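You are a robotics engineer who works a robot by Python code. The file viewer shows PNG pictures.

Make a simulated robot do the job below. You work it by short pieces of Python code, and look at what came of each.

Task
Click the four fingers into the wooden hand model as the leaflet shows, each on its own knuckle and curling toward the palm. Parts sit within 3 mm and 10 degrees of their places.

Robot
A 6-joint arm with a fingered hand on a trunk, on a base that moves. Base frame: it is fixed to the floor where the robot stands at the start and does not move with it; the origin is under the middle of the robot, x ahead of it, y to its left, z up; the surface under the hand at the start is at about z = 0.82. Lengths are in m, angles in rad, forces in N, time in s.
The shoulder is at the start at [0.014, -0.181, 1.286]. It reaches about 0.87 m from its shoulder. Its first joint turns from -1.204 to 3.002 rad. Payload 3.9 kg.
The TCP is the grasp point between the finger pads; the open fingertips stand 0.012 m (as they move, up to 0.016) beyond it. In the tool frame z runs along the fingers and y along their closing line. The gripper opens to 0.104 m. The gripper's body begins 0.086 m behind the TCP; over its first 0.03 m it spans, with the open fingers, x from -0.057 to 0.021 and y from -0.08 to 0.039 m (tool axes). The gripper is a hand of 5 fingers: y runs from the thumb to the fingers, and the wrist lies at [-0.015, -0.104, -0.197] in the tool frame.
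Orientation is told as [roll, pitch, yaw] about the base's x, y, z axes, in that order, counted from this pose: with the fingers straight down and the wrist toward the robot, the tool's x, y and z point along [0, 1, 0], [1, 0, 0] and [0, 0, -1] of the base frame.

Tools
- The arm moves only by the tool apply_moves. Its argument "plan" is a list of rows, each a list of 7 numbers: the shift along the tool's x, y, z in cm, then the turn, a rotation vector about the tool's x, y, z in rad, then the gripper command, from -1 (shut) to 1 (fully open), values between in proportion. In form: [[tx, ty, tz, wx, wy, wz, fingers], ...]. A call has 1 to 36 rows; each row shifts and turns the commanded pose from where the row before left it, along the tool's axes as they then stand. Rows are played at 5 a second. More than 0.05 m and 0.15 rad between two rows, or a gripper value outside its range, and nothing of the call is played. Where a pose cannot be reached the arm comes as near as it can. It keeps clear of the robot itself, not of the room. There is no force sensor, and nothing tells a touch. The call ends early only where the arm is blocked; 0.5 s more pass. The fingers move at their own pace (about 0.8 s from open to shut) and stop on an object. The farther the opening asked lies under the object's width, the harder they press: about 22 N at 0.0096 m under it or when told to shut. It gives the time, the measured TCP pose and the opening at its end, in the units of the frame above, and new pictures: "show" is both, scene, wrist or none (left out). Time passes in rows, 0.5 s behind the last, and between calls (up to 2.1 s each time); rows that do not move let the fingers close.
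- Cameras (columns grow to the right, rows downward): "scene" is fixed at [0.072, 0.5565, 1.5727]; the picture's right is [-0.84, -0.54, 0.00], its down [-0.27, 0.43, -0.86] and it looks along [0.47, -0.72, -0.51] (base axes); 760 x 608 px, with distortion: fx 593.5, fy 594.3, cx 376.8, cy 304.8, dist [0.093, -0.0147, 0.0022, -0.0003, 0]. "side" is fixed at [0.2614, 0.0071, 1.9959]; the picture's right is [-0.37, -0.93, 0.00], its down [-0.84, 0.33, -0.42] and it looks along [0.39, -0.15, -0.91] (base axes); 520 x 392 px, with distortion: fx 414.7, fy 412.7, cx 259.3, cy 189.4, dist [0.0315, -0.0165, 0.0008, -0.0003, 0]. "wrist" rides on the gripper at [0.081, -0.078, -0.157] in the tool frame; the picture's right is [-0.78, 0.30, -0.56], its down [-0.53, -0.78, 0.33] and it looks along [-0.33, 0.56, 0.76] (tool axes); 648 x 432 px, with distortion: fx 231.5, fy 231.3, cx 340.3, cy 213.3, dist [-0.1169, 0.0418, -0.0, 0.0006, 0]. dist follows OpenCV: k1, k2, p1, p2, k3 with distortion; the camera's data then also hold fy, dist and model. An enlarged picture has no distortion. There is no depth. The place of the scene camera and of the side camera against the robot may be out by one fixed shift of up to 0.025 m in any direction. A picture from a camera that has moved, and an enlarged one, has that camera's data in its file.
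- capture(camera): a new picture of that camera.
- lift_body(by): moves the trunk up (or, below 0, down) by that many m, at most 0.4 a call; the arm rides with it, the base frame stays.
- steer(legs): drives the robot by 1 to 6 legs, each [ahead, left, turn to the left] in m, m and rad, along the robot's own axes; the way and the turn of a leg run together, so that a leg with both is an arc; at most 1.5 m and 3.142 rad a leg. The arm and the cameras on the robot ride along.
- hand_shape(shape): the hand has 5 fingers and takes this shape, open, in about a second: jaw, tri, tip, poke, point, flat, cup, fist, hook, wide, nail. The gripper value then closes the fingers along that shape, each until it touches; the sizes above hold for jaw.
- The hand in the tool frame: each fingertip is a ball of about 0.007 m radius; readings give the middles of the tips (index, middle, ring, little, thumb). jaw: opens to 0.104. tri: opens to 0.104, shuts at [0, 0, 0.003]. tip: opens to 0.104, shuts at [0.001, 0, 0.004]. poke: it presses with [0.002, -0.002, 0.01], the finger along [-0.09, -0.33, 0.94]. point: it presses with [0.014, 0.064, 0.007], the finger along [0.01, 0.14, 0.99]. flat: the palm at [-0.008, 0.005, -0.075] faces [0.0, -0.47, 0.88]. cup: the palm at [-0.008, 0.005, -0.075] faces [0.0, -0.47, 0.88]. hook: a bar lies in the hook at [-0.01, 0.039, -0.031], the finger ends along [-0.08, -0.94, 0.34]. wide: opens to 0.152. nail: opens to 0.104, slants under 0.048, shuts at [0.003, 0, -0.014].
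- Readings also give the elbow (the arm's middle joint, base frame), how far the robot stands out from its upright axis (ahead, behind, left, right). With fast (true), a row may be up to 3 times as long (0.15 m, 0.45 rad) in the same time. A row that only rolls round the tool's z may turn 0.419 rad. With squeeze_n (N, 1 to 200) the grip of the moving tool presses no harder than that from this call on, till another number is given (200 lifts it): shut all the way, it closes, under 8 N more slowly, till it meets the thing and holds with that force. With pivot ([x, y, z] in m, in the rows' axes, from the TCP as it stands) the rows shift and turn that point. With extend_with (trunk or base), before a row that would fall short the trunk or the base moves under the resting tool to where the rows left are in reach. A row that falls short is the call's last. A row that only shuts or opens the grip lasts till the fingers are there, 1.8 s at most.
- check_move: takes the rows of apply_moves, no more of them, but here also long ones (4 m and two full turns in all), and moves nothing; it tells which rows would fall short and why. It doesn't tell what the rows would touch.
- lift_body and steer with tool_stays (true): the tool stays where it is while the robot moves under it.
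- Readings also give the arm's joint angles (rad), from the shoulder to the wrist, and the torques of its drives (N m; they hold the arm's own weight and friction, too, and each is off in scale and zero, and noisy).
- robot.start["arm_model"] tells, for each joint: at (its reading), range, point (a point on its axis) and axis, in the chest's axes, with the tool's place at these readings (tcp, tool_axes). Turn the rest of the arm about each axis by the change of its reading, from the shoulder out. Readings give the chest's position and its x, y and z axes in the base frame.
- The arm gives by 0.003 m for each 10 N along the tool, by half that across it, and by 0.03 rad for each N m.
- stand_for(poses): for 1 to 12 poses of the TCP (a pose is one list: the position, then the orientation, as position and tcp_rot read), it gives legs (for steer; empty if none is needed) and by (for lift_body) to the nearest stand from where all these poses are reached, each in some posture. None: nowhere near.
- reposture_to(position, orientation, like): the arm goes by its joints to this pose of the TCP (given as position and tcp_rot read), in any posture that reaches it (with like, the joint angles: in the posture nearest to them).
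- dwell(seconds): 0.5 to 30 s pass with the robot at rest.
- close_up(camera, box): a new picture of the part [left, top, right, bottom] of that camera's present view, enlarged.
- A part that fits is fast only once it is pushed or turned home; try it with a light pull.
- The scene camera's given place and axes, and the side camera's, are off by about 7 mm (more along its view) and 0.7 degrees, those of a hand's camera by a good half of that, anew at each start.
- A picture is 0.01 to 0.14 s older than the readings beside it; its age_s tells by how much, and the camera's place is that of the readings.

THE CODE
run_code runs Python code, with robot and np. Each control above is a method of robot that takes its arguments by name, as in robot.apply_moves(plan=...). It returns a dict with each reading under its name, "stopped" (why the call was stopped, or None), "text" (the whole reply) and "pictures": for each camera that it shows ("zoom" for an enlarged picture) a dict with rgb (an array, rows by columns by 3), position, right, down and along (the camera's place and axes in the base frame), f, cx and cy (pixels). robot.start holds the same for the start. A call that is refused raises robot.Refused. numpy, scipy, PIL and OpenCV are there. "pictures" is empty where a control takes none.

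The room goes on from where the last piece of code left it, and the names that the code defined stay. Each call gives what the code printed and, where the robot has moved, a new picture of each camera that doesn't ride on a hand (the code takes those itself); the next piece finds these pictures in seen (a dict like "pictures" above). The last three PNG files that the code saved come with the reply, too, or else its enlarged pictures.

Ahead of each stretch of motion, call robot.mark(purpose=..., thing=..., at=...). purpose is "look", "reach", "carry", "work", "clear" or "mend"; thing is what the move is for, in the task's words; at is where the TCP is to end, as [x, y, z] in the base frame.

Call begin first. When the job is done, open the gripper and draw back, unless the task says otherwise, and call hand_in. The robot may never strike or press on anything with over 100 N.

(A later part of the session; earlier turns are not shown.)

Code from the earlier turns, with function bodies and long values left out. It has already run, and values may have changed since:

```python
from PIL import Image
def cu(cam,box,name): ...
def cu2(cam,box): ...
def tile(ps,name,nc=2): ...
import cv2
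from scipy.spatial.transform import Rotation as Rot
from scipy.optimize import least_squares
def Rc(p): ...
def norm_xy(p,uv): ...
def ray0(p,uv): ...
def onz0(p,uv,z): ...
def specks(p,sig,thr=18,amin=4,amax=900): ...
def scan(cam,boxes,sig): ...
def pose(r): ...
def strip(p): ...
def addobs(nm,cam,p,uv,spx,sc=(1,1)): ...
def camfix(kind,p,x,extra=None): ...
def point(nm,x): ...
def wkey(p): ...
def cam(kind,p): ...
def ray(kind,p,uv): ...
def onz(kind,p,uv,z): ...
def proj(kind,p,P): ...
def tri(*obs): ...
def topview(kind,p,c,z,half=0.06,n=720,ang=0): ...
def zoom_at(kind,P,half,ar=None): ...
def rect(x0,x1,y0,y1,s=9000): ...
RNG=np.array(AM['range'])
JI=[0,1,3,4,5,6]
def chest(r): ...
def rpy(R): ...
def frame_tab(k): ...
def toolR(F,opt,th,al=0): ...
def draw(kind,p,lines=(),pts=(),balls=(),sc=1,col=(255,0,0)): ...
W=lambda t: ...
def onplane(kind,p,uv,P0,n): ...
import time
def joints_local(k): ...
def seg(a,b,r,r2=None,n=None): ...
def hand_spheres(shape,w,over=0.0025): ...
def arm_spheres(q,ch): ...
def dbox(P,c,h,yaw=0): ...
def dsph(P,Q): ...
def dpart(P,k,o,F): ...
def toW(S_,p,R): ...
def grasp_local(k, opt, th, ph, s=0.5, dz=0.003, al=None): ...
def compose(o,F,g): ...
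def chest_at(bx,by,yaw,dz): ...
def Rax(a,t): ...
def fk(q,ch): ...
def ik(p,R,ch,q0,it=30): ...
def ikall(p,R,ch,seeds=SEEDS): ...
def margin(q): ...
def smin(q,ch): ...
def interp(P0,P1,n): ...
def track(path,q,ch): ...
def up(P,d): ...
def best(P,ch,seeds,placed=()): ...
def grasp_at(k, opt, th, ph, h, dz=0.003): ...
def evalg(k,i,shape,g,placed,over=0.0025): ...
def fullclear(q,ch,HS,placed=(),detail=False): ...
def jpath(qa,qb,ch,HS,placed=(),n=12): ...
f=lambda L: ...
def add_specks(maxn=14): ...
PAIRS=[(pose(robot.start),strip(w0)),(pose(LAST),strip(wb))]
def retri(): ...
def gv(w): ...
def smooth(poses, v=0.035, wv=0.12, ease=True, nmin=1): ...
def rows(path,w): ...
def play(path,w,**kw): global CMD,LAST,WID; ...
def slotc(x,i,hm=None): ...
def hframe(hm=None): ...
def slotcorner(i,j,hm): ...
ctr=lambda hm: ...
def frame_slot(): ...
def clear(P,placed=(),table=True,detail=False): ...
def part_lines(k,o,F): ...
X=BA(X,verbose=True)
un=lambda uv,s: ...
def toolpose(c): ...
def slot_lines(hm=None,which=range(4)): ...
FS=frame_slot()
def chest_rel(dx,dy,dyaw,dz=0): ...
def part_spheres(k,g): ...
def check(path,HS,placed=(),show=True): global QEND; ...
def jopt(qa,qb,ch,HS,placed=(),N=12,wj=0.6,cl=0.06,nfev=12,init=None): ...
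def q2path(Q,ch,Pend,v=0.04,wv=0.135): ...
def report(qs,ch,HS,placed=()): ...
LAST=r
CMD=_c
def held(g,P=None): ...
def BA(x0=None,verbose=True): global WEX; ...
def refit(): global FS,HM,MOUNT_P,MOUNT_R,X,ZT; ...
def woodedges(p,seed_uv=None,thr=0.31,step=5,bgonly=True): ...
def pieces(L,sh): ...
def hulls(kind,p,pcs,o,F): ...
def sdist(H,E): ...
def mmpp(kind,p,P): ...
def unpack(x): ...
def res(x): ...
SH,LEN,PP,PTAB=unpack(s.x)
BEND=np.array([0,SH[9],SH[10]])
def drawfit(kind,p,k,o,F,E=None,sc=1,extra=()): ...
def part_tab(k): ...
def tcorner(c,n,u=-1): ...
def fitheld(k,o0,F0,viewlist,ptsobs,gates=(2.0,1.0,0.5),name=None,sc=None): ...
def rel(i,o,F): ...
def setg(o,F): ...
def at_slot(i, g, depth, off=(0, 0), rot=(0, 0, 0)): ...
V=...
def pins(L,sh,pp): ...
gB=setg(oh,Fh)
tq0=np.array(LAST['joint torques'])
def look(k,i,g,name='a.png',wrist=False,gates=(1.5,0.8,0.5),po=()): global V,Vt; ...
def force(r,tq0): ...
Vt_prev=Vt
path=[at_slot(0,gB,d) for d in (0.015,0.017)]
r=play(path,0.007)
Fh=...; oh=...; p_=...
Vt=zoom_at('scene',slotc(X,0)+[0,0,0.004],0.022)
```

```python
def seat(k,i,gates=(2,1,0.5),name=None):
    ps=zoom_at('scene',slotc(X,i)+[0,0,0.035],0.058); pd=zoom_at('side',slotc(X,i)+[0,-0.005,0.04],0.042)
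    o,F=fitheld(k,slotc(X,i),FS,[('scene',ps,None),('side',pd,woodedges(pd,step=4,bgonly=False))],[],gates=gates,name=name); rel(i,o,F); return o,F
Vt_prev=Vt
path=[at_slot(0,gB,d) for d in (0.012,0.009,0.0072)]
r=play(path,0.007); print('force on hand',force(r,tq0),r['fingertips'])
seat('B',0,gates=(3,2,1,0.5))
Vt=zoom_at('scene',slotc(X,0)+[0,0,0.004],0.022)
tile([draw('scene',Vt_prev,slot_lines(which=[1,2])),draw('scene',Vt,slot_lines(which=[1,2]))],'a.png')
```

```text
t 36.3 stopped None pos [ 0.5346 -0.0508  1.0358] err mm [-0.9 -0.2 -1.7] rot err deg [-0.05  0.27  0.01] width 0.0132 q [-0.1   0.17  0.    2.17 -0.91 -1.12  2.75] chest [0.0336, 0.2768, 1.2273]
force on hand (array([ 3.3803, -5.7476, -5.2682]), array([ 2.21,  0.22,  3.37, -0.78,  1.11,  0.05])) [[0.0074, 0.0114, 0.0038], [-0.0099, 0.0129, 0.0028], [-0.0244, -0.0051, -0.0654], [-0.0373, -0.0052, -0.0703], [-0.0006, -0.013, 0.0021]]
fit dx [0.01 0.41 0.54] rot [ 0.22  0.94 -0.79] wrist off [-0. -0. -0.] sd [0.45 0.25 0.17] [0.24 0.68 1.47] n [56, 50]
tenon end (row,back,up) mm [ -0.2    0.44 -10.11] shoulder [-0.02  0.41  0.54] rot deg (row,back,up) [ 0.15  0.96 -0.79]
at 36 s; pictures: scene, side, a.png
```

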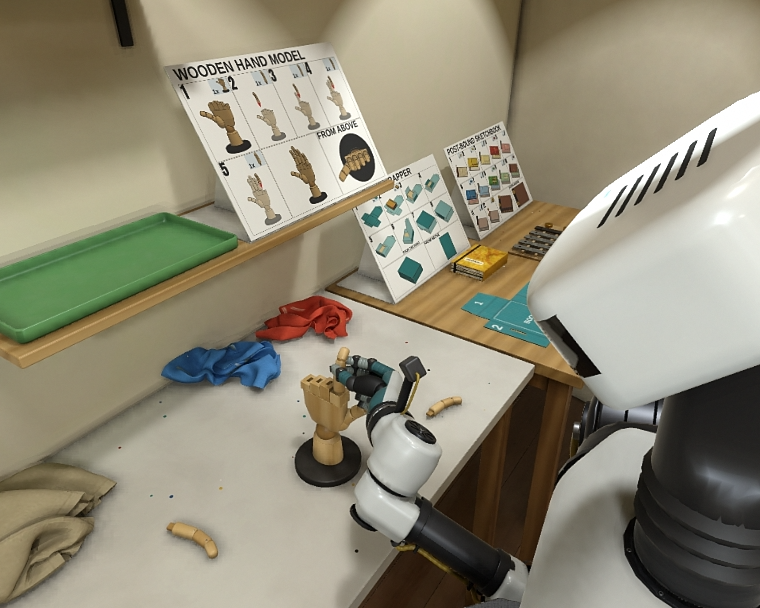

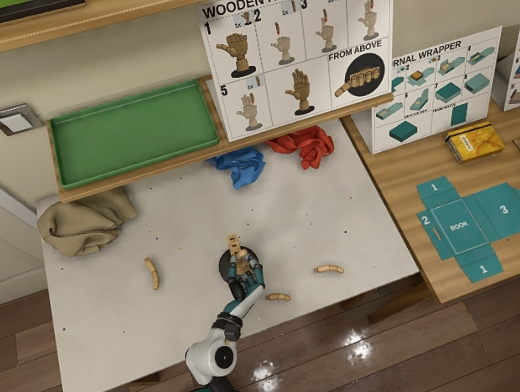

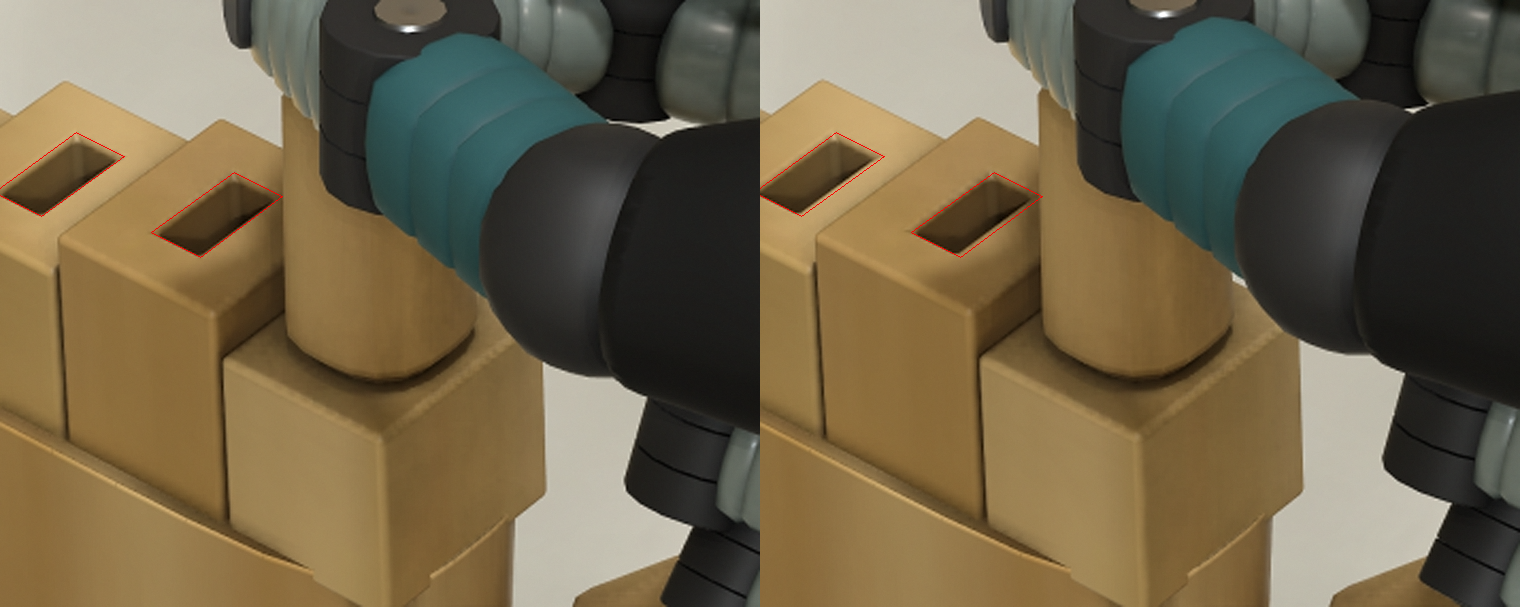

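```python
def hand_spheres(shape,w,over=0.002):
    h=w/2+0.007; S_=[]; f=(h-0.0125)/0.046
    def finger(x,xm,mz,hh,tz,ym=0.0285,bul=0.0):
        f=(hh-0.0125)/0.046
        tip=[x,hh,tz]; dip=[x+(xm-x)*.2,hh+0.0088*(1-f)-0.005*f+bul*0.5,tz-0.0148]; pip=[x+(xm-x)*.5,0.0295*(1-f)+0.0455*f+bul,tz-0.0385 if tz>-0.01 else tz-0.03]; mcp=[xm,ym,mz]
        return [seg(tip,dip,0.0068,0.0075),seg(dip,pip,0.0075,0.008),seg(pip,mcp,0.008,0.0095)]
    S_+=finger(0.0085 if shape=='tri' else 0.006,0.012,-0.078,h,0.004)+finger(-0.009 if shape=='tri' else -0.011,-0.009,-0.076,h,0.0035,bul=0.008)
    if shape=='tri':
        S_+=[seg([-.0245,-.005,-.065],[-.026,-.001,-.045],.0075),seg([-.026,-.001,-.045],[-.028,.023,-.0355],.008),seg([-.028,.023,-.0355],[-.029,.027,-.078],.009),
             seg([-.037,-.005,-.07],[-.04,-.002,-.053],.007),seg([-.04,-.002,-.053],[-.044,.017,-.046],.0075),seg([-.044,.017,-.046],[-.048,.02,-.083],.009)]
    else:
        S_+=finger(-0.027,-0.029,-0.078,h+0.001-over,0.0,bul=0.005)+finger(-0.042,-0.048,-0.083,h+0.003-over,-0.013,0.022)
    ip=[0.001,-h-0.0105*(1-f)+0.007*f,-0.018]; mc=[0.004,-0.033*(1-f)-0.042*f,-0.051]
    S_+=[seg([0,-h,0.002],ip,0.007,0.009),seg(ip,mc,0.009,0.011),seg(mc,[0.006,-0.0275,-0.075],0.012,0.016),seg([0.006,-0.0275,-0.075],[0.006,-0.026,-0.09],0.016)]
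    for x in (0.01,-0.008,-0.026,-0.044):
        S_.append(seg([x,0.018,-0.085],[x*0.75-0.003,-0.04,-0.115],0.0135,0.016))
    S_.append(seg([-0.012,-0.058,-0.135],[-0.0115,-0.104,-0.197],0.036,0.04))
    S_+=[np.array([[0.084,-0.083,-0.169,0.022]]),seg([0.07,-0.08,-0.165],[0.02,-0.075,-0.157],0.009)]
    return np.vstack(S_)
def dpart(P,k,o,F):
    L=(P[:,:3]-o)@F; J=joints_local(k); D=[]
    for i in range(3):
        rr=0.0052; hw=SH[i]
        D.append(dbox(np.c_[L,P[:,3]+rr],(J[i]+J[i+1])/2,np.array([LEN[k][i]/2+(0.002 if i<2 else 0),hw,hw])-rr,BEND[i]))
    return np.min(D,0)
tp=compose(*held(gB),gB); o_,F_=slotc(X,0)+[0,0,0.0004],FS; tp=compose(o_,F_,gB)
HSw=toW(hand_spheres('tri',0.0115),*tp); balls=[(s[:3],s[3]) for s in HSw]
pd=zoom_at('side',tp[0]+[-0.04,0,0],0.07); ps=zoom_at('scene',tp[0]+[-0.03,0,0],0.06)
tile([draw('side',pd,balls=balls,sc=1.5),draw('scene',ps,balls=balls)],'a.png')
def evalg(k,i,shape,g,placed,over=0.002):
    HS=hand_spheres(shape,0.0115,over); o=[]
    for lift in (0,0.006,0.012):
        p,R=compose(slotc(X,i)+[0,0,lift],FS,g); o.append(clear(toW(HS,p,R),placed,detail=True))
    d={kk:[round(float(x[kk])*1000,1) for x in (o[0],o[2])] for kk in o[0] if kk not in('table','shelf','stand')}
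    p,R=compose(*part_tab(k),g); d['tab']=round(float(clear(toW(hand_spheres(shape,0.028),p,R)))*1000,1)
    return d
for k,i,shape,opt,placed,hs in [('A',1,'tri',1,[('B',0)],(0.018,0.021,0.025)),('A',1,'tri',2,[('B',0)],(0.021,0.025)),('A',1,'jaw',2,[('B',0)],(0.021,0.025)),('D',2,'jaw',2,[('B',0),('A',1)],(0.021,0.044)),('C',3,'jaw',2,[('B',0),('A',1),('D',2)],(0.025,0.034))]:
    for h in hs:
        res_=[]
        for th in (-8,0,4,8,12,16):
            for ph in (-8,-4,0,4):
              for dz in (0,0.001,0.002):
                d=evalg(k,i,shape,grasp_at(k,opt,np.radians(th),np.radians(ph),h,dz),placed)
                if d['tab']>-0.4: res_.append((min(min(v) for a,v in d.items() if a!='tab'),th,ph,dz,d))
        res_.sort(key=lambda r:-r[0])
        for r_ in res_[:1]+[r for r in res_ if r[3]<=0.001 and abs(r[2])<=4][:1]+[r for r in res_ if r[3]==0 and r[2]==0][:1]: print(k,opt,shape,h,r_)
```

```text
A 1 tri 0.018 (1.2, 16, 0, 0.002, {'knuck': [2.5, 14.5], 'thumb': [2.3, 13.4], 'f0': [2.2, 1.2], 'tab': 0.6})
A 1 tri 0.018 (0.3, 12, -4, 0, {'knuck': [2.6, 12.8], 'thumb': [1.2, 11.3], 'f0': [3.8, 0.3], 'tab': 0.6})
A 1 tri 0.018 (-5.3, 8, 0, 0, {'knuck': [2.3, 9.8], 'thumb': [-5.3, 5.1], 'f0': [2.9, 2.0], 'tab': -0.3})
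A 1 tri 0.021 (0.1, 12, 0, 0.001, {'knuck': [5.4, 15.5], 'thumb': [1.1, 12.3], 'f0': [2.6, 0.1], 'tab': 0.1})
A 1 tri 0.021 (0.1, 12, 0, 0.001, {'knuck': [5.4, 15.5], 'thumb': [1.1, 12.3], 'f0': [2.6, 0.1], 'tab': 0.1})
A 1 tri 0.021 (-2.9, 8, 0, 0, {'knuck': [5.3, 11.9], 'thumb': [-2.9, 7.9], 'f0': [2.9, 0.8], 'tab': -0.3})
A 1 tri 0.025 (-1.2, 8, 4, 0.002, {'knuck': [8.8, 16.2], 'thumb': [-1.2, 10.5], 'f0': [1.3, -0.5], 'tab': 0.2})
A 1 tri 0.025 (-1.7, 8, 0, 0.001, {'knuck': [7.6, 15.5], 'thumb': [0.5, 11.6], 'f0': [2.9, -1.7], 'tab': 0.6})
A 1 tri 0.025 (-4.1, 4, 0, 0, {'knuck': [4.7, 11.7], 'thumb': [-4.1, 6.8], 'f0': [3.1, -0.9], 'tab': 0.2})
A 2 tri 0.021 (3.1, -8, -4, 0, {'knuck': [4.2, 15.6], 'thumb': [7.7, 19.5], 'f0': [4.2, 3.1], 'tab': 1.3})
A 2 tri 0.021 (3.1, -8, -4, 0, {'knuck': [4.2, 15.6], 'thumb': [7.7, 19.5], 'f0': [4.2, 3.1], 'tab': 1.3})
A 2 tri 0.021 (1.8, -8, 0, 0, {'knuck': [4.7, 15.9], 'thumb': [7.2, 19.1], 'f0': [2.9, 1.8], 'tab': 0.2})
A 2 tri 0.025 (3.0, -8, -8, 0, {'knuck': [7.5, 19.1], 'thumb': [12.9, 24.5], 'f0': [3.0, 3.2], 'tab': -0.2})
A 2 tri 0.025 (2.0, -8, -4, 0, {'knuck': [7.9, 19.4], 'thumb': [11.6, 23.5], 'f0': [4.2, 2.0], 'tab': 1.2})
A 2 tri 0.025 (0.7, -8, 0, 0, {'knuck': [8.4, 19.7], 'thumb': [11.2, 23.0], 'f0': [2.9, 0.7], 'tab': 0.1})
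A 2 jaw 0.021 (3.1, -8, -4, 0, {'knuck': [6.1, 17.5], 'thumb': [7.7, 19.5], 'f0': [4.2, 3.1], 'tab': 1.3})
A 2 jaw 0.021 (3.1, -8, -4, 0, {'knuck': [6.1, 17.5], 'thumb': [7.7, 19.5], 'f0': [4.2, 3.1], 'tab': 1.3})
A 2 jaw 0.021 (1.8, -8, 0, 0, {'knuck': [6.6, 17.8], 'thumb': [7.2, 19.1], 'f0': [2.9, 1.8], 'tab': 0.5})
A 2 jaw 0.025 (2.9, -8, -8, 0, {'knuck': [9.6, 21.1], 'thumb': [12.9, 24.5], 'f0': [2.9, 3.3], 'tab': -0.2})
A 2 jaw 0.025 (2.0, -8, -4, 0, {'knuck': [9.9, 21.3], 'thumb': [11.6, 23.5], 'f0': [4.2, 2.0], 'tab': 1.2})
A 2 jaw 0.025 (0.7, -8, 0, 0, {'knuck': [10.3, 21.6], 'thumb': [11.2, 23.0], 'f0': [2.9, 0.7], 'tab': 0.5})
D 2 jaw 0.021 (3.5, 4, -4, 0, {'knuck': [3.5, 15.2], 'thumb': [19.2, 31.2], 'f0': [9.4, 9.4], 'f1': [3.6, 3.6], 'tab': 0.4})
D 2 jaw 0.021 (3.5, 4, -4, 0, {'knuck': [3.5, 15.2], 'thumb': [19.2, 31.2], 'f0': [9.4, 9.4], 'f1': [3.6, 3.6], 'tab': 0.4})
D 2 jaw 0.021 (2.9, 0, 0, 0, {'knuck': [3.5, 14.6], 'thumb': [12.6, 24.6], 'f0': [9.2, 9.0], 'f1': [2.9, 2.9], 'tab': 1.5})
D 2 jaw 0.044 (2.9, 8, 0, 0, {'knuck': [27.0, 38.4], 'thumb': [39.3, 51.1], 'f0': [10.0, 5.0], 'f1': [2.9, 3.2], 'tab': -0.3})
D 2 jaw 0.044 (2.9, 8, 0, 0, {'knuck': [27.0, 38.4], 'thumb': [39.3, 51.1], 'f0': [10.0, 5.0], 'f1': [2.9, 3.2], 'tab': -0.3})
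D 2 jaw 0.044 (2.9, 8, 0, 0, {'knuck': [27.0, 38.4], 'thumb': [39.3, 51.1], 'f0': [10.0, 5.0], 'f1': [2.9, 3.2], 'tab': -0.3})
C 2 jaw 0.025 (2.9, 8, 0, 0, {'knuck': [7.1, 16.5], 'thumb': [21.0, 33.0], 'f0': [3.6, 5.7], 'f1': [9.4, 9.4], 'f2': [2.9, 2.9], 'tab': 0.5})
C 2 jaw 0.025 (2.9, 8, 0, 0, {'knuck': [7.1, 16.5], 'thumb': [21.0, 33.0], 'f0': [3.6, 5.7], 'f1': [9.4, 9.4], 'f2': [2.9, 2.9], 'tab': 0.5})
C 2 jaw 0.025 (2.9, 8, 0, 0, {'knuck': [7.1, 16.5], 'thumb': [21.0, 33.0], 'f0': [3.6, 5.7], 'f1': [9.4, 9.4], 'f2': [2.9, 2.9], 'tab': 0.5})
C 2 jaw 0.034 (2.7, 8, 4, 0.001, {'knuck': [11.1, 21.6], 'thumb': [27.2, 39.0], 'f0': [4.5, 3.3], 'f1': [8.7, 8.7], 'f2': [3.3, 2.7], 'tab': -0.3})
C 2 jaw 0.034 (2.7, 8, 4, 0.001, {'knuck': [11.1, 21.6], 'thumb': [27.2, 39.0], 'f0': [4.5, 3.3], 'f1': [8.7, 8.7], 'f2': [3.3, 2.7], 'tab': -0.3})
C 2 jaw 0.034 (2.5, 8, 0, 0, {'knuck': [12.0, 21.7], 'thumb': [25.4, 37.2], 'f0': [3.2, 5.9], 'f1': [6.7, 9.6], 'f2': [2.5, 4.3], 'tab': 0.1})
at 36 s; pictures: a.png
```

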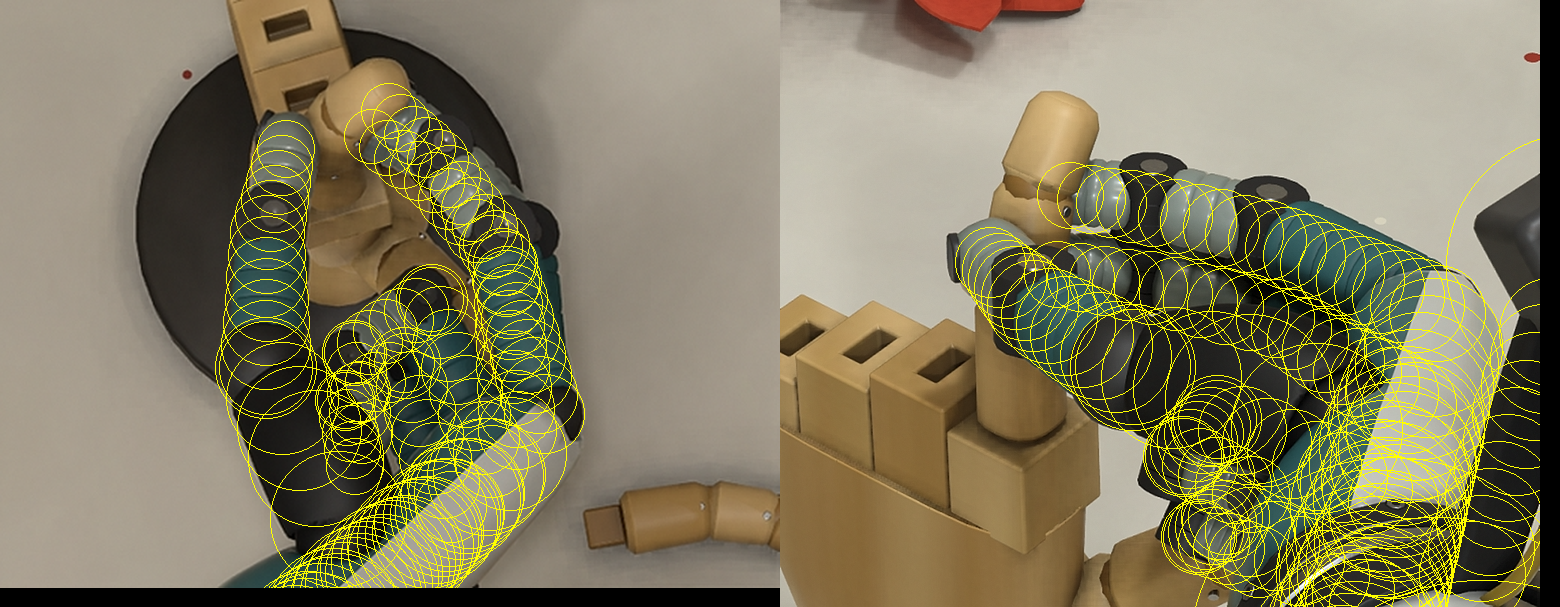

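```python
gA=grasp_at('A',2,np.radians(-3),np.radians(-4),0.021,0.0002); gD=grasp_at('D',2,np.radians(4),np.radians(-2),0.044,0.0002); gC=grasp_at('C',2,np.radians(7),np.radians(0),0.034,0.0002)
for k,i,sh_,g,pl in [('A',1,'tri',gA,[('B',0)]),('D',2,'jaw',gD,[('B',0),('A',1)]),('C',3,'jaw',gC,[('B',0),('A',1),('D',2)])]: print(k,evalg(k,i,sh_,g,pl))
PA=compose(*PTAB['A'],gA); PD=compose(*PTAB['D'],gD); PC=compose(*PTAB['C'],gC)
QA=compose(slotc(X,1),FS,gA); QD=compose(slotc(X,2),FS,gD); QC=compose(slotc(X,3),FS,gC)
print('PA now',[(q[JI].round(2).tolist(),round(clear(arm_spheres(q,chest(LAST)),[('B',0)])*1000)) for q in ikall(*PA,chest(LAST))])
print(clear(toW(hand_spheres('tri',0.03),*PA),[('B',0)],detail=True))
print(robot.stand_for(poses=[[*P[0],*rpy(P[1])] for P in (PA,up(PA,[0,0,0.08]))])['text'])
sb=[[0.1,0.3,0,2.0,0.9,-0.7,-2.0]]; sa=[[0.1,0.4,0,1.7,-1.6,0.6,0.4]]; sp=[[0.0,0.3,0,1.9,0,-1.24,0.2]]
def chest_abs(bx,by,yaw,dz):
    b=LAST['robot x, y, heading']; return chest_rel(bx-b[0],by-b[1],yaw-b[2],dz)
out=[]
for bx in (-0.06,-0.02,0.02):
  for by in (0.06,0.1,0.14,0.18):
    for yaw in (-0.2,-0.05,0.12):
      for dz in (0,0.06):
        ch=chest_abs(bx,by,yaw,dz)
        L=[best(P,ch,s_)[0] for P,s_ in [(PD,sp),(up(PD,[0,0,0.1]),sp),(PC,sp),(up(PC,[0,0,0.1]),sp),(QA,sb),(up(QA,[0,0,0.09]),sb),(QD,sb),(QC,sb),(up(QC,[0,0,0.1]),sb)]]
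        if all(L): out.append((min(min(l[3] for l in L)/0.05,min(l[0][1] for l in L)/0.1+0.5,min(l[2] for l in L)/0.2),(bx,by,yaw,dz),[round(l[0][1],2) for l in L],[float(l[3]) for l in L],min(l[1] for l in L)))
out.sort(key=lambda o:-o[0])
for o in out[:8]: print(round(o[0],2),o[1],np.array(o[2]),o[3],o[4])
```

```text
A {'knuck': [5.0, 16.6], 'thumb': [14.3, 26.1], 'f0': [3.9, 2.6], 'tab': 1.5}
D {'knuck': [25.2, 36.1], 'thumb': [33.2, 45.1], 'f0': [11.2, 7.2], 'f1': [1.9, 3.7], 'tab': 1.1}
C {'knuck': [11.0, 21.1], 'thumb': [23.4, 35.2], 'f0': [3.8, 6.1], 'f1': [5.9, 9.7], 'f2': [1.9, 4.2], 'tab': 0.5}
PA now [([0.82, -0.3, 0.73, -0.93, -1.64, 1.65], 110), ([0.78, -0.16, 1.12, 2.27, 1.78, -1.82], 107)]
{'table': np.float64(0.0014168960431208263), 'shelf': np.float64(0.1255956797022784), 'knuck': np.float64(0.18295101081011808), 'stand': np.float64(0.14765889607923238), 'thumb': np.float64(0.207036903496795), 'f0': np.float64(0.21587495780400506)}
legs: [[0.075, 0.075, 0.0]]
by: 0.0
0.94 (-0.06, 0.18, -0.05, 0) [0.53 0.63 0.12 0.14 0.37 0.39 0.36 0.31 0.31] [0.098, 0.079, 0.095, 0.079, 0.052, 0.06, 0.047, 0.05, 0.062] 75
0.92 (-0.06, 0.1, 0.12, 0) [0.66 0.88 0.08 0.1  0.35 0.37 0.35 0.3  0.32] [0.079, 0.046, 0.088, 0.07, 0.051, 0.063, 0.046, 0.049, 0.066] 77
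0.86 (-0.06, 0.18, -0.05, 0.06) [0.46 0.57 0.1  0.13 0.35 0.38 0.35 0.3  0.31] [0.089, 0.091, 0.097, 0.089, 0.048, 0.055, 0.043, 0.045, 0.055] 73
0.86 (-0.02, 0.18, -0.05, 0) [0.63 0.78 0.15 0.18 0.44 0.48 0.43 0.36 0.38] [0.088, 0.062, 0.087, 0.066, 0.047, 0.055, 0.043, 0.048, 0.06] 76
0.78 (-0.02, 0.18, -0.05, 0.06) [0.54 0.69 0.13 0.16 0.42 0.45 0.41 0.35 0.37] [0.09, 0.077, 0.095, 0.078, 0.043, 0.05, 0.039, 0.043, 0.053] 74
0.68 (-0.06, 0.1, 0.12, 0.06) [0.55 0.75 0.07 0.09 0.34 0.35 0.35 0.3  0.31] [0.094, 0.065, 0.094, 0.081, 0.041, 0.056, 0.034, 0.038, 0.057] 75
0.68 (-0.06, 0.14, 0.12, 0) [0.78 1.08 0.25 0.31 0.53 0.59 0.52 0.46 0.49] [0.074, 0.034, 0.085, 0.062, 0.04, 0.053, 0.035, 0.041, 0.057] 77
0.66 (-0.02, 0.1, 0.12, 0.06) [0.63 0.94 0.06 0.08 0.36 0.39 0.37 0.32 0.34] [0.087, 0.042, 0.09, 0.071, 0.04, 0.056, 0.033, 0.038, 0.058] 75
at 36 s; pictures: scene, side
```

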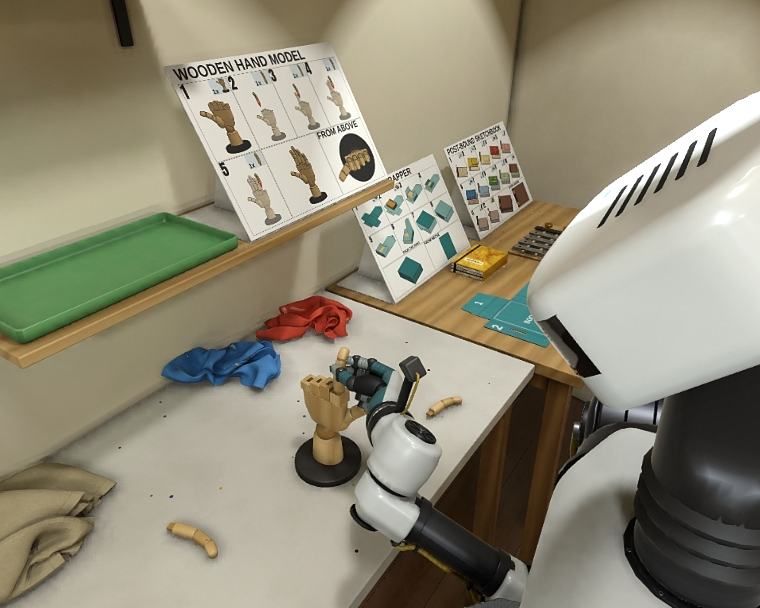

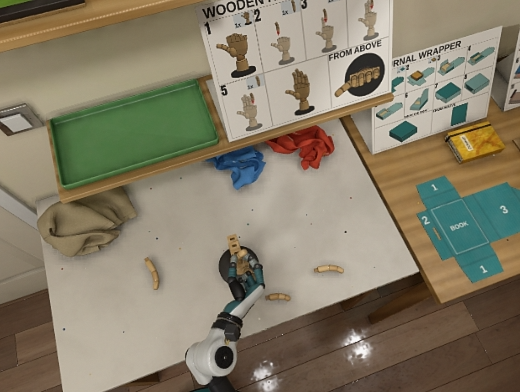

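```python
ch=chest(LAST); PL=[('B',0)]
N0=at_slot(0,gB,0.0102); Rh=hframe()[1]
back=[up(N0,Rh@[-0.012,0,0.003]),up(N0,Rh@[-0.034,0.006,0.012])]
qn=track([N0]+back,np.array(LAST['joint angles']),ch)
HA=up(PA,[0,0,0.04]); qHA=ik(*HA,ch,[0.82,-0.3,0,0.73,-0.93,-1.64,1.65]); print(qHA)
HSo=hand_spheres('tri',0.04)
Q=jopt(qn[-1],qHA[0],ch,HSo,PL,cl=0.035,nfev=15)
pth,qs=q2path(Q,ch,HA); m=report(qn+qs,ch,HSo,PL)
print(robot.check_move(plan=rows([N0]+back+pth+[PA],0.04))['text'])
```

```text
(array([ 0.8322, -0.3126,  0.    ,  0.8357, -0.9443, -1.7149,  1.56  ]), np.float64(2.820153188954783e-05))
[-0.11  0.19  2.16 -0.9  -1.11  2.78] [ 0.535 -0.051  1.035] f0 10 -0.96
[-0.14  0.19  2.21 -0.9  -1.12  2.77] [ 0.524 -0.05   1.038] f0 11 -0.88
[-0.18  0.13  2.29 -0.92 -1.13  2.72] [ 0.502 -0.042  1.047] f0 22 -0.73
[-0.15  0.14  2.27 -0.96 -1.18  2.69] [ 0.5   -0.051  1.051] f0 26 -0.79
[-0.03  0.14  2.24 -1.03 -1.28  2.61] [ 0.508 -0.065  1.08 ] f0 28 -0.92
[ 0.09  0.09  2.14 -1.06 -1.37  2.51] [ 0.527 -0.067  1.072] f0 14 -1.21
[ 0.14  0.02  2.07 -1.04 -1.4   2.46] [ 0.542 -0.055  1.039] f0 10 -1.46
[ 0.18 -0.05  2.   -1.02 -1.42  2.42] [ 0.557 -0.033  1.011] f0 -8 -1.66
[ 0.21 -0.12  1.95 -1.   -1.42  2.39] [ 0.572 -0.005  0.987] knuck -6 -1.83
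[ 0.25 -0.19  1.89 -0.98 -1.43  2.35] [0.587 0.025 0.968] knuck 23 -2.0
[ 0.3  -0.21  1.8  -0.96 -1.45  2.28] [0.604 0.047 0.95 ] knuck 44 -2.26
[ 0.36 -0.2   1.71 -0.94 -1.49  2.2 ] [0.618 0.051 0.935] knuck 47 -2.54
[ 0.41 -0.2   1.61 -0.94 -1.52  2.12] [0.63  0.063 0.921] stand 55 -2.8
[ 0.47 -0.21  1.52 -0.93 -1.55  2.04] [0.639 0.077 0.909] stand 67 -3.03
[ 0.52 -0.22  1.42 -0.93 -1.59  1.96] [0.647 0.092 0.899] table 63 -3.22
[ 0.58 -0.24  1.32 -0.93 -1.62  1.88] [0.653 0.109 0.891] table 57 -3.37
[ 0.64 -0.25  1.22 -0.94 -1.64  1.8 ] [0.658 0.126 0.885] table 52 -3.45
[ 0.69 -0.27  1.11 -0.94 -1.67  1.73] [0.66  0.142 0.88 ] table 48 -3.47
[ 0.75 -0.29  1.   -0.94 -1.69  1.66] [0.661 0.159 0.876] table 45 -3.41
[ 0.8  -0.3   0.9  -0.94 -1.71  1.6 ] [0.66  0.174 0.873] table 42 -3.28
[ 0.83 -0.31  0.84 -0.94 -1.71  1.56] [0.659 0.183 0.872] table 41 -3.17
would fall short: row 9, 10, 11 (row 9: the arm would meet the robot's body; short by 0.033 m and 0.087 rad; another posture of the arm reaches the last pose; with extend_with the robot looks for a place from which the rows are in reach)
fingertips at the last pose, as now bent (base frame): [[0.669, 0.172, 0.829], [0.653, 0.167, 0.83], [0.634, 0.187, 0.897], [0.623, 0.185, 0.903], [0.655, 0.194, 0.829]]
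at 36 s; pictures: scene, side
```

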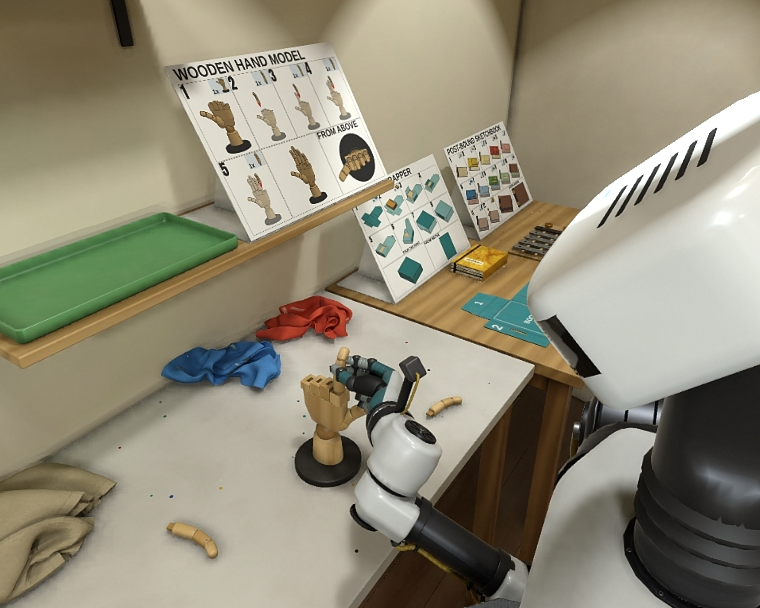

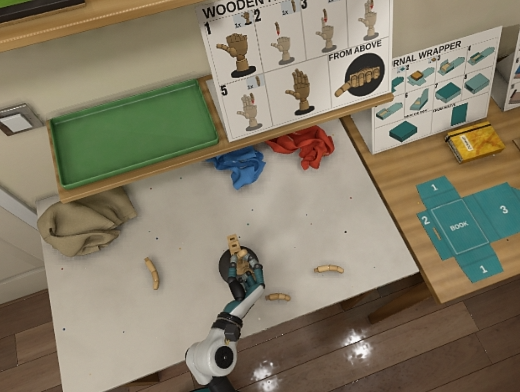

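```python
def jopt(qa,qb,ch,HS,placed=(),N=18,wj=0.6,cl=0.06,nfev=15,via=None,cl_ends=None):
    K=[qa]+list(via or [])+[qb]; d=np.r_[0,np.cumsum([np.linalg.norm(b-a) for a,b in zip(K[:-1],K[1:])])]
    Q0=np.array([[np.interp(t,d,np.array(K)[:,j]) for j in range(7)] for t in np.linspace(0,d[-1],N+1)])
    HSr=HS[::2]+[0,0,0,0.001]; cache={}
    def raw(q):
        key=q.tobytes()
        if key not in cache:
            p,R,_,_=fk(q,ch); d=clear(np.vstack([toW(HSr,p,R),arm_spheres(q,ch)]),placed,detail=True)
            cache[key]=(p,R,np.array(list(d.values())),min(0,q[1]-np.interp(q[0],[0.25,0.45,0.7],[0.02,-0.12,-0.33])))
        return cache[key]
    ca,cb=raw(qa)[2],raw(qb)[2]
    need=[np.minimum(cl,np.minimum(ca+0.012*i,cb+0.012*(N-i))) for i in range(N+1)]
    def res(x):
        Q=Q0.copy(); Q[1:-1,JI]=x.reshape(-1,6); F=[raw(q) for q in Q]; r=[]
        for a,b in zip(F[:-1],F[1:]):
            r+=[(b[0]-a[0])/0.025,cv2.Rodrigues(a[1].T@b[1])[0].ravel()/0.12]
        r+=[np.minimum(a[2]-n,0)/0.004 for a,n in zip(F[1:-1],need[1:-1])]; r.append(np.array([a[3] for a in F])/0.01)
        r.append(np.diff(Q[:,JI],axis=0).ravel()/0.2*wj); r.append(np.diff(Q[:,JI],2,axis=0).ravel()/0.04)
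        return np.concatenate(r)
    lo=np.tile(RNG[JI,0]+0.07,N-1); hi=np.tile(RNG[JI,1]-0.07,N-1)
    s=least_squares(res,np.clip(Q0[1:-1,JI].ravel(),lo+1e-4,hi-1e-4),bounds=(lo,hi),max_nfev=nfev)
    Q=Q0.copy(); Q[1:-1,JI]=s.x.reshape(-1,6); return Q
back=[up(N0,Rh@[-0.010,0,0.003]),up(N0,Rh@[-0.030,0.003,0.018])]
qn=track([N0]+back,np.array(LAST['joint angles']),ch)
t0=time.time()
Q=jopt(qn[-1],qHA[0],ch,HSo,PL,cl=0.04,via=[np.array([0.15,0.1,0,2.3,-0.9,-1.1,2.5]),np.array([0.6,-0.15,0,1.8,-0.8,-1.3,2.1])]); print(time.time()-t0)
pth,qs=q2path(Q,ch,HA); m=report(qn+qs,ch,HSo,PL)
print(robot.check_move(plan=rows([N0]+back+pth+[PA],0.04))['text'])
```

```text
4.9354331493377686
[-0.11  0.19  2.16 -0.9  -1.11  2.78] [ 0.535 -0.051  1.035] f0 10 -0.96
[-0.13  0.19  2.2  -0.9  -1.12  2.77] [ 0.526 -0.05   1.038] f0 10 -0.89
[-0.16  0.16  2.29 -0.9  -1.15  2.71] [ 0.506 -0.045  1.053] f0 18 -0.73
[-0.12  0.15  2.31 -0.9  -1.15  2.67] [ 0.51  -0.043  1.073] f0 12 -0.7
[-0.03  0.14  2.32 -0.91 -1.16  2.57] [ 0.518 -0.039  1.109] f0 27 -0.67
[ 0.12  0.08  2.29 -0.89 -1.18  2.38] [ 0.542 -0.029  1.136] f0 42 -0.77
[ 0.25  0.01  2.21 -0.87 -1.21  2.19] [ 0.575 -0.015  1.138] f0 40 -0.99
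[ 0.32 -0.03  2.12 -0.86 -1.25  2.08] [ 0.601 -0.002  1.12 ] f0 40 -1.24
[ 0.38 -0.07  2.03 -0.86 -1.29  1.99] [0.621 0.011 1.097] f0 43 -1.51
[ 0.42 -0.1   1.94 -0.87 -1.33  1.91] [0.638 0.024 1.073] f0 47 -1.8
[ 0.46 -0.13  1.85 -0.88 -1.37  1.85] [0.652 0.038 1.048] f0 57 -2.1
[ 0.5  -0.16  1.75 -0.9  -1.41  1.79] [0.662 0.054 1.024] knuck 70 -2.4
[ 0.54 -0.18  1.64 -0.91 -1.45  1.75] [0.67  0.071 1.   ] knuck 74 -2.7
[ 0.59 -0.21  1.53 -0.93 -1.5   1.71] [0.676 0.087 0.977] knuck 86 -2.97
[ 0.63 -0.23  1.42 -0.94 -1.54  1.67] [0.679 0.104 0.955] shelf 73 -3.21
[ 0.67 -0.25  1.3  -0.95 -1.58  1.64] [0.68  0.122 0.935] shelf 54 -3.38
[ 0.72 -0.27  1.17 -0.95 -1.62  1.61] [0.678 0.139 0.915] shelf 48 -3.47
[ 0.76 -0.28  1.04 -0.95 -1.66  1.59] [0.673 0.157 0.897] shelf 56 -3.44
[ 0.81 -0.3   0.91 -0.95 -1.7   1.57] [0.665 0.174 0.88 ] table 49 -3.3
[ 0.83 -0.31  0.84 -0.94 -1.71  1.56] [0.659 0.183 0.872] table 41 -3.17
every row is in reach
fingertips at the last pose, as now bent (base frame): [[0.67, 0.172, 0.829], [0.653, 0.167, 0.83], [0.635, 0.186, 0.897], [0.623, 0.185, 0.903], [0.655, 0.194, 0.829]]
at 36 s; pictures: scene, side
```

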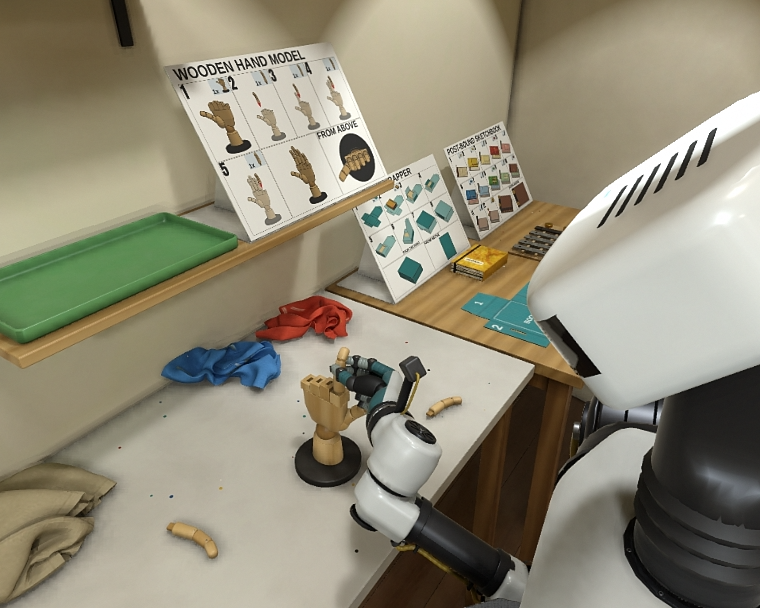

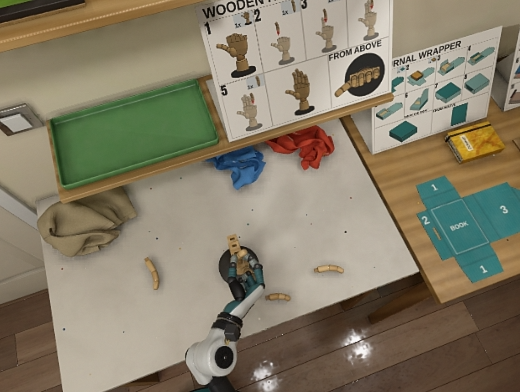

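```python
back=[up(N0,Rh@[-0.012,0,0.002]),up(N0,Rh@[-0.037,0.0,0.014])]
qn=track([N0]+back,np.array(LAST['joint angles']),ch)
Q=jopt(qn[-1],qHA[0],ch,HSo,PL,cl=0.045,via=[np.array([-0.05,0.14,0,2.38,-0.9,-1.1,2.6]),np.array([0.2,0.05,0,2.3,-0.9,-1.2,2.3]),np.array([0.55,-0.15,0,1.8,-0.9,-1.4,1.9])])
pth,qs=q2path(Q,ch,HA); m=min(fullclear(q,ch,HSo,PL) for q in qs); print(m,[round(fullclear(q,ch,HSo,PL)*1000) for q in qn+qs])
cm=robot.check_move(plan=rows([N0]+back+pth+[PA],0.04))['text']; print(cm)
if m>0.013 and cm.startswith('every row'):
    robot.mark(purpose='clear',thing='index finger',at=back[-1][0].round(4).tolist())
    play([N0,N0,N0]+back,[0.007,0.025,0.04,0.04,0.04])
    robot.mark(purpose='reach',thing='middle finger',at=PA[0].round(4).tolist())
    r=play(pth,np.linspace(0.04,0.034,len(pth)))
    wb=add_specks(); PAIRS.append((pose(LAST),strip(wb)))
    seat('B',0,name='a.png')
```

```text
0.02925100457337988 [10, 12, 26, 29, 45, 46, 46, 45, 49, 58, 70, 77, 87, 72, 51, 51, 53, 41]
would fall short: row 18 (row 18: the arm would meet the robot's body; short by 0.01 m and 0.052 rad; another posture of the arm reaches the last pose; with extend_with the robot looks for a place from which the rows are in reach)
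fingertips at the last pose, as now bent (base frame): [[0.67, 0.172, 0.829], [0.653, 0.167, 0.83], [0.635, 0.186, 0.897], [0.623, 0.185, 0.903], [0.655, 0.194, 0.829]]
at 36 s; pictures: scene, side
```

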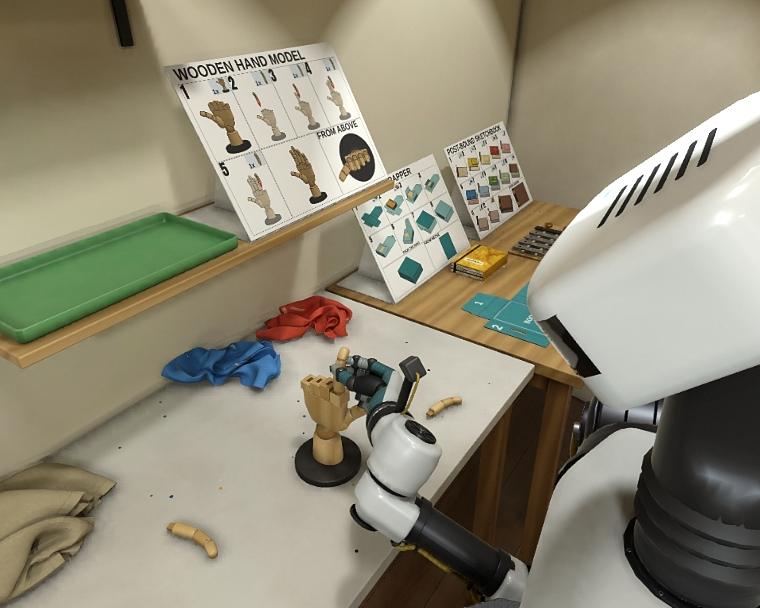

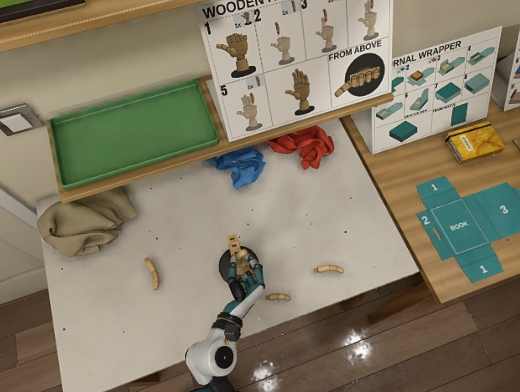

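```python
back=[up(N0,Rh@[-0.012,0,0.002]),up(N0,Rh@[-0.033,0.0,0.016]),up(N0,Rh@[-0.037,0.0,0.05]),up(N0,Rh@[-0.03,0.0,0.085]),up(N0,Rh@[-0.022,0.0,0.10])]
c=check([N0]+back,HSo,PL); cm=robot.check_move(plan=rows([N0]+back,0.04))['text']; print(cm)
if c>0.008*1000 and cm.startswith('every row'):
    robot.mark(purpose='clear',thing='index finger',at=back[-1][0].round(4).tolist())
    r=play([N0,N0,N0]+back,[0.007,0.025]+[0.04]*6)
    seat('B',0,name='a.png')
```

```text
6 rows; clear [('f0', 9.6), ('f0', 11.5), ('f0', 21.7), ('f0', 26.0), ('f0', 41.5), ('f0', 51.4)] margin 0.09 smin 0.058 qend [ 0.1   0.18  0.    2.41 -0.76 -1.39  2.41]
every row is in reach
fingertips at the last pose, as now bent (base frame): [[0.515, -0.063, 1.139], [0.515, -0.059, 1.122], [0.449, -0.031, 1.112], [0.444, -0.026, 1.101], [0.516, -0.037, 1.138]]
t 39.2 stopped None pos [ 0.5133 -0.0487  1.134 ] err mm [-0.3  0.3 -0.5] rot err deg [-0.01  0.1   0.08] width 0.0398 q [ 0.1   0.15  0.    2.42 -0.78 -1.39  2.39] chest [0.0341, 0.2774, 1.2277]
fit dx [-0.94  1.49  0.69] rot [ 1.34  1.27 -0.78] wrist off [-0. -0. -0.] sd [0.87 1.13 0.37] [0.99 0.85 0.98] n [124, 33]
tenon end (row,back,up) mm [-1.3   1.65 -9.95] shoulder [-1.05  1.42  0.69] rot deg (row,back,up) [ 1.24  1.37 -0.78]
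at 39 s; pictures: scene, side, a.png
```

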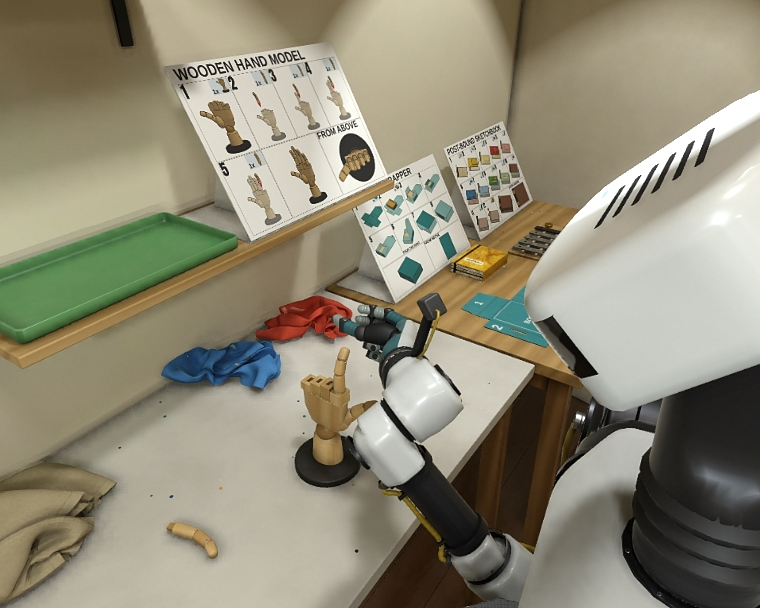

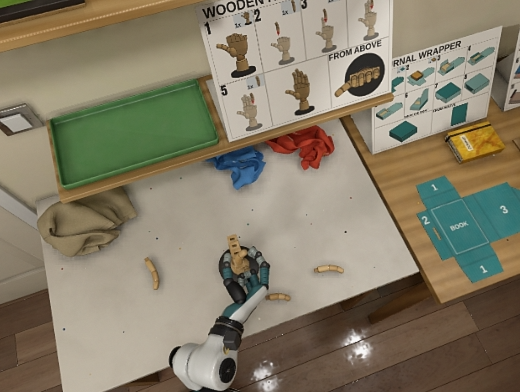

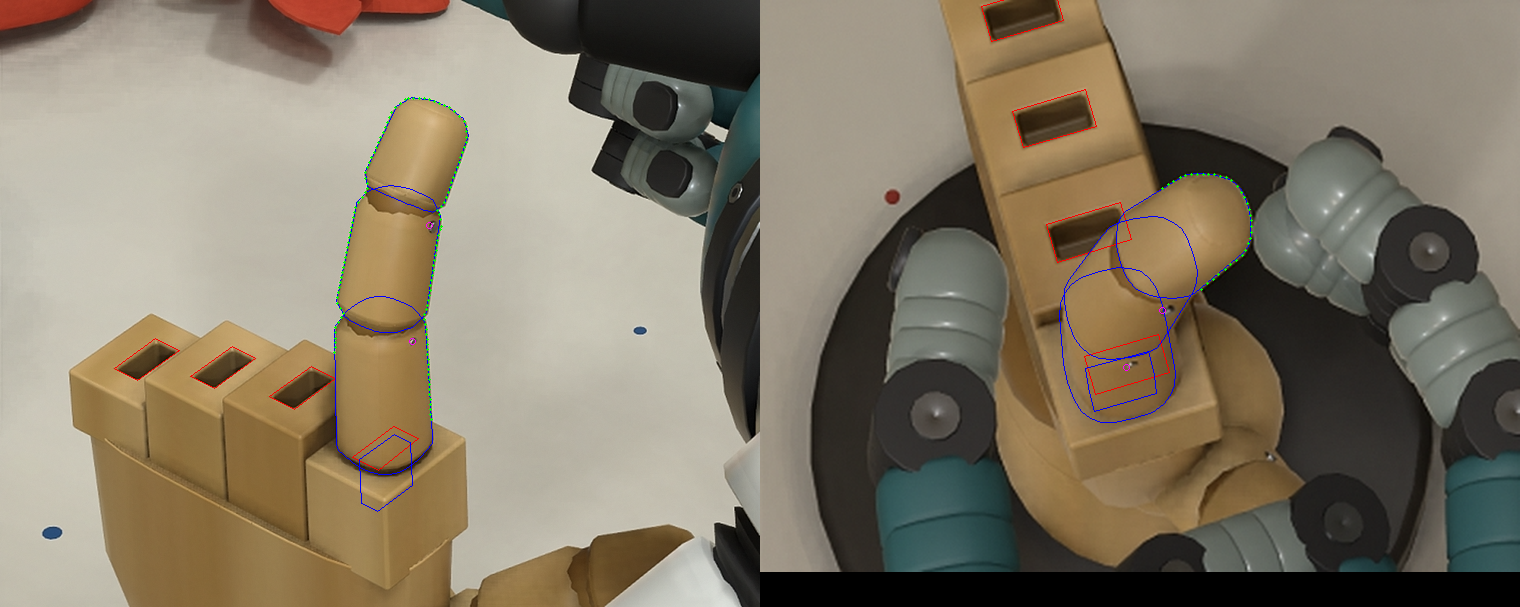

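```python
def stepbase(dx,dy,dyaw=0):
    global LAST,CMD
    hd=LAST['robot x, y, heading'][2]+dyaw/2; k=1 if abs(dyaw)<1e-6 else (dyaw/2)/np.sin(dyaw/2)
    r=robot.steer(legs=[[float(k*(dx*np.cos(hd)+dy*np.sin(hd))),float(k*(-dx*np.sin(hd)+dy*np.cos(hd))),float(dyaw)]]); LAST=r
    print('base',r['robot x, y, heading'],r['stopped'])
    wb=robot.capture(camera='wrist')['pictures']['wrist']; PAIRS.append((pose(LAST),strip(wb)))
    tp=toolpose(wb); p,R=pose(r)
    CMD=((tp[0]+p)/2,Rot.from_matrix(np.array([tp[1],R])).mean().as_matrix())
robot.mark(purpose='reach',thing='middle finger',at=PA[0].round(4).tolist())
stepbase(0.0,0.07)
ch=chest(LAST); qa=ik(*CMD,ch,LAST['joint angles'])[0]; qHA=ik(*HA,ch,qHA[0]); print(qHA)
Q=jopt(qa,qHA[0],ch,HSo,PL,cl=0.05,N=14)
pth,qs=q2path(Q,ch,HA); m=report(qs,ch,HSo,PL)
cm=robot.check_move(plan=rows(pth+[PA],0.04))['text']; print(cm)
if m>0.03 and cm.startswith('every row'):
    r=play(pth,np.linspace(0.04,0.034,len(pth)))
    wb=add_specks(); PAIRS.append((pose(LAST),strip(wb)))
    ftn=np.array(LAST['fingertips']); balls=[(CMD[0]+CMD[1]@t,0.007) for t in ftn[[0,1,4]]]
    zs=zoom_at('scene',CMD[0]+[0,0,-0.015],0.06); zw=zoom_at('wrist',CMD[0]+[0,0,-0.02],0.06); zd=zoom_at('side',CMD[0]+[0,0,-0.02],0.06)
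    tile([draw(kk,p,part_lines('A',*PTAB['A']),balls=balls,sc=760/p['rgb'].shape[1]) for kk,p in (('scene',zs),('wrist',zw),('side',zd))],'a.png')
```

```text
base [0.0512, 0.3512, 0.124] None
(array([ 0.7774, -0.1939,  0.    ,  0.9754, -0.8758, -1.7016,  1.4387]), np.float64(1.4722050571564964e-07))
[ 0.12  0.16  2.37 -0.76 -1.41  2.35] [0.523 0.023 1.12 ] f0 63 -0.69
[ 0.18  0.1   2.29 -0.76 -1.44  2.23] [0.542 0.032 1.094] f0 52 -0.89
[ 0.23  0.04  2.21 -0.77 -1.47  2.11] [0.559 0.043 1.07 ] f0 51 -1.11
[ 0.28  0.    2.13 -0.78 -1.5   2.01] [0.575 0.055 1.048] f0 55 -1.36
[ 0.33 -0.04  2.04 -0.79 -1.53  1.92] [0.59  0.068 1.026] f0 63 -1.63
[ 0.38 -0.07  1.94 -0.81 -1.56  1.84] [0.604 0.081 1.005] knuck 74 -1.93
[ 0.43 -0.09  1.83 -0.82 -1.59  1.77] [0.616 0.095 0.985] knuck 85 -2.24
[ 0.48 -0.11  1.72 -0.84 -1.61  1.7 ] [0.627 0.108 0.966] table 94 -2.56
[ 0.53 -0.13  1.6  -0.85 -1.64  1.64] [0.637 0.122 0.947] table 93 -2.87
[ 0.58 -0.15  1.47 -0.86 -1.66  1.59] [0.645 0.136 0.929] shelf 81 -3.15
[ 0.64 -0.16  1.34 -0.87 -1.67  1.54] [0.652 0.149 0.911] shelf 66 -3.37
[ 0.69 -0.17  1.2  -0.87 -1.69  1.5 ] [0.657 0.163 0.895] table 64 -3.49
[ 0.75 -0.19  1.06 -0.87 -1.7   1.46] [0.659 0.176 0.88 ] table 49 -3.48
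[ 0.78 -0.19  0.98 -0.88 -1.7   1.44] [0.659 0.183 0.872] table 41 -3.42
every row is in reach
fingertips at the last pose, as now bent (base frame): [[0.674, 0.16, 0.83], [0.657, 0.155, 0.831], [0.634, 0.189, 0.887], [0.623, 0.189, 0.895], [0.652, 0.211, 0.827]]
t 44.2 stopped None pos [0.6594 0.1847 0.8732] err mm [0.1 1.8 1.1] rot err deg [ 0.07  0.14 -0.05] width 0.0356 q [ 0.77 -0.2   0.    0.99 -0.88 -1.71  1.44] chest [0.0344, 0.348, 1.2298]
6 [('b1', [2.0, 1.9]), ('k2', [2.0, 2.0]), ('y1', [2.2, 2.1]), ('g2', [2.2, 2.1]), ('w3', [2.5, 2.1]), ('y3', [2.5, 2.0])]
at 44 s; pictures: scene, side, a.png
```

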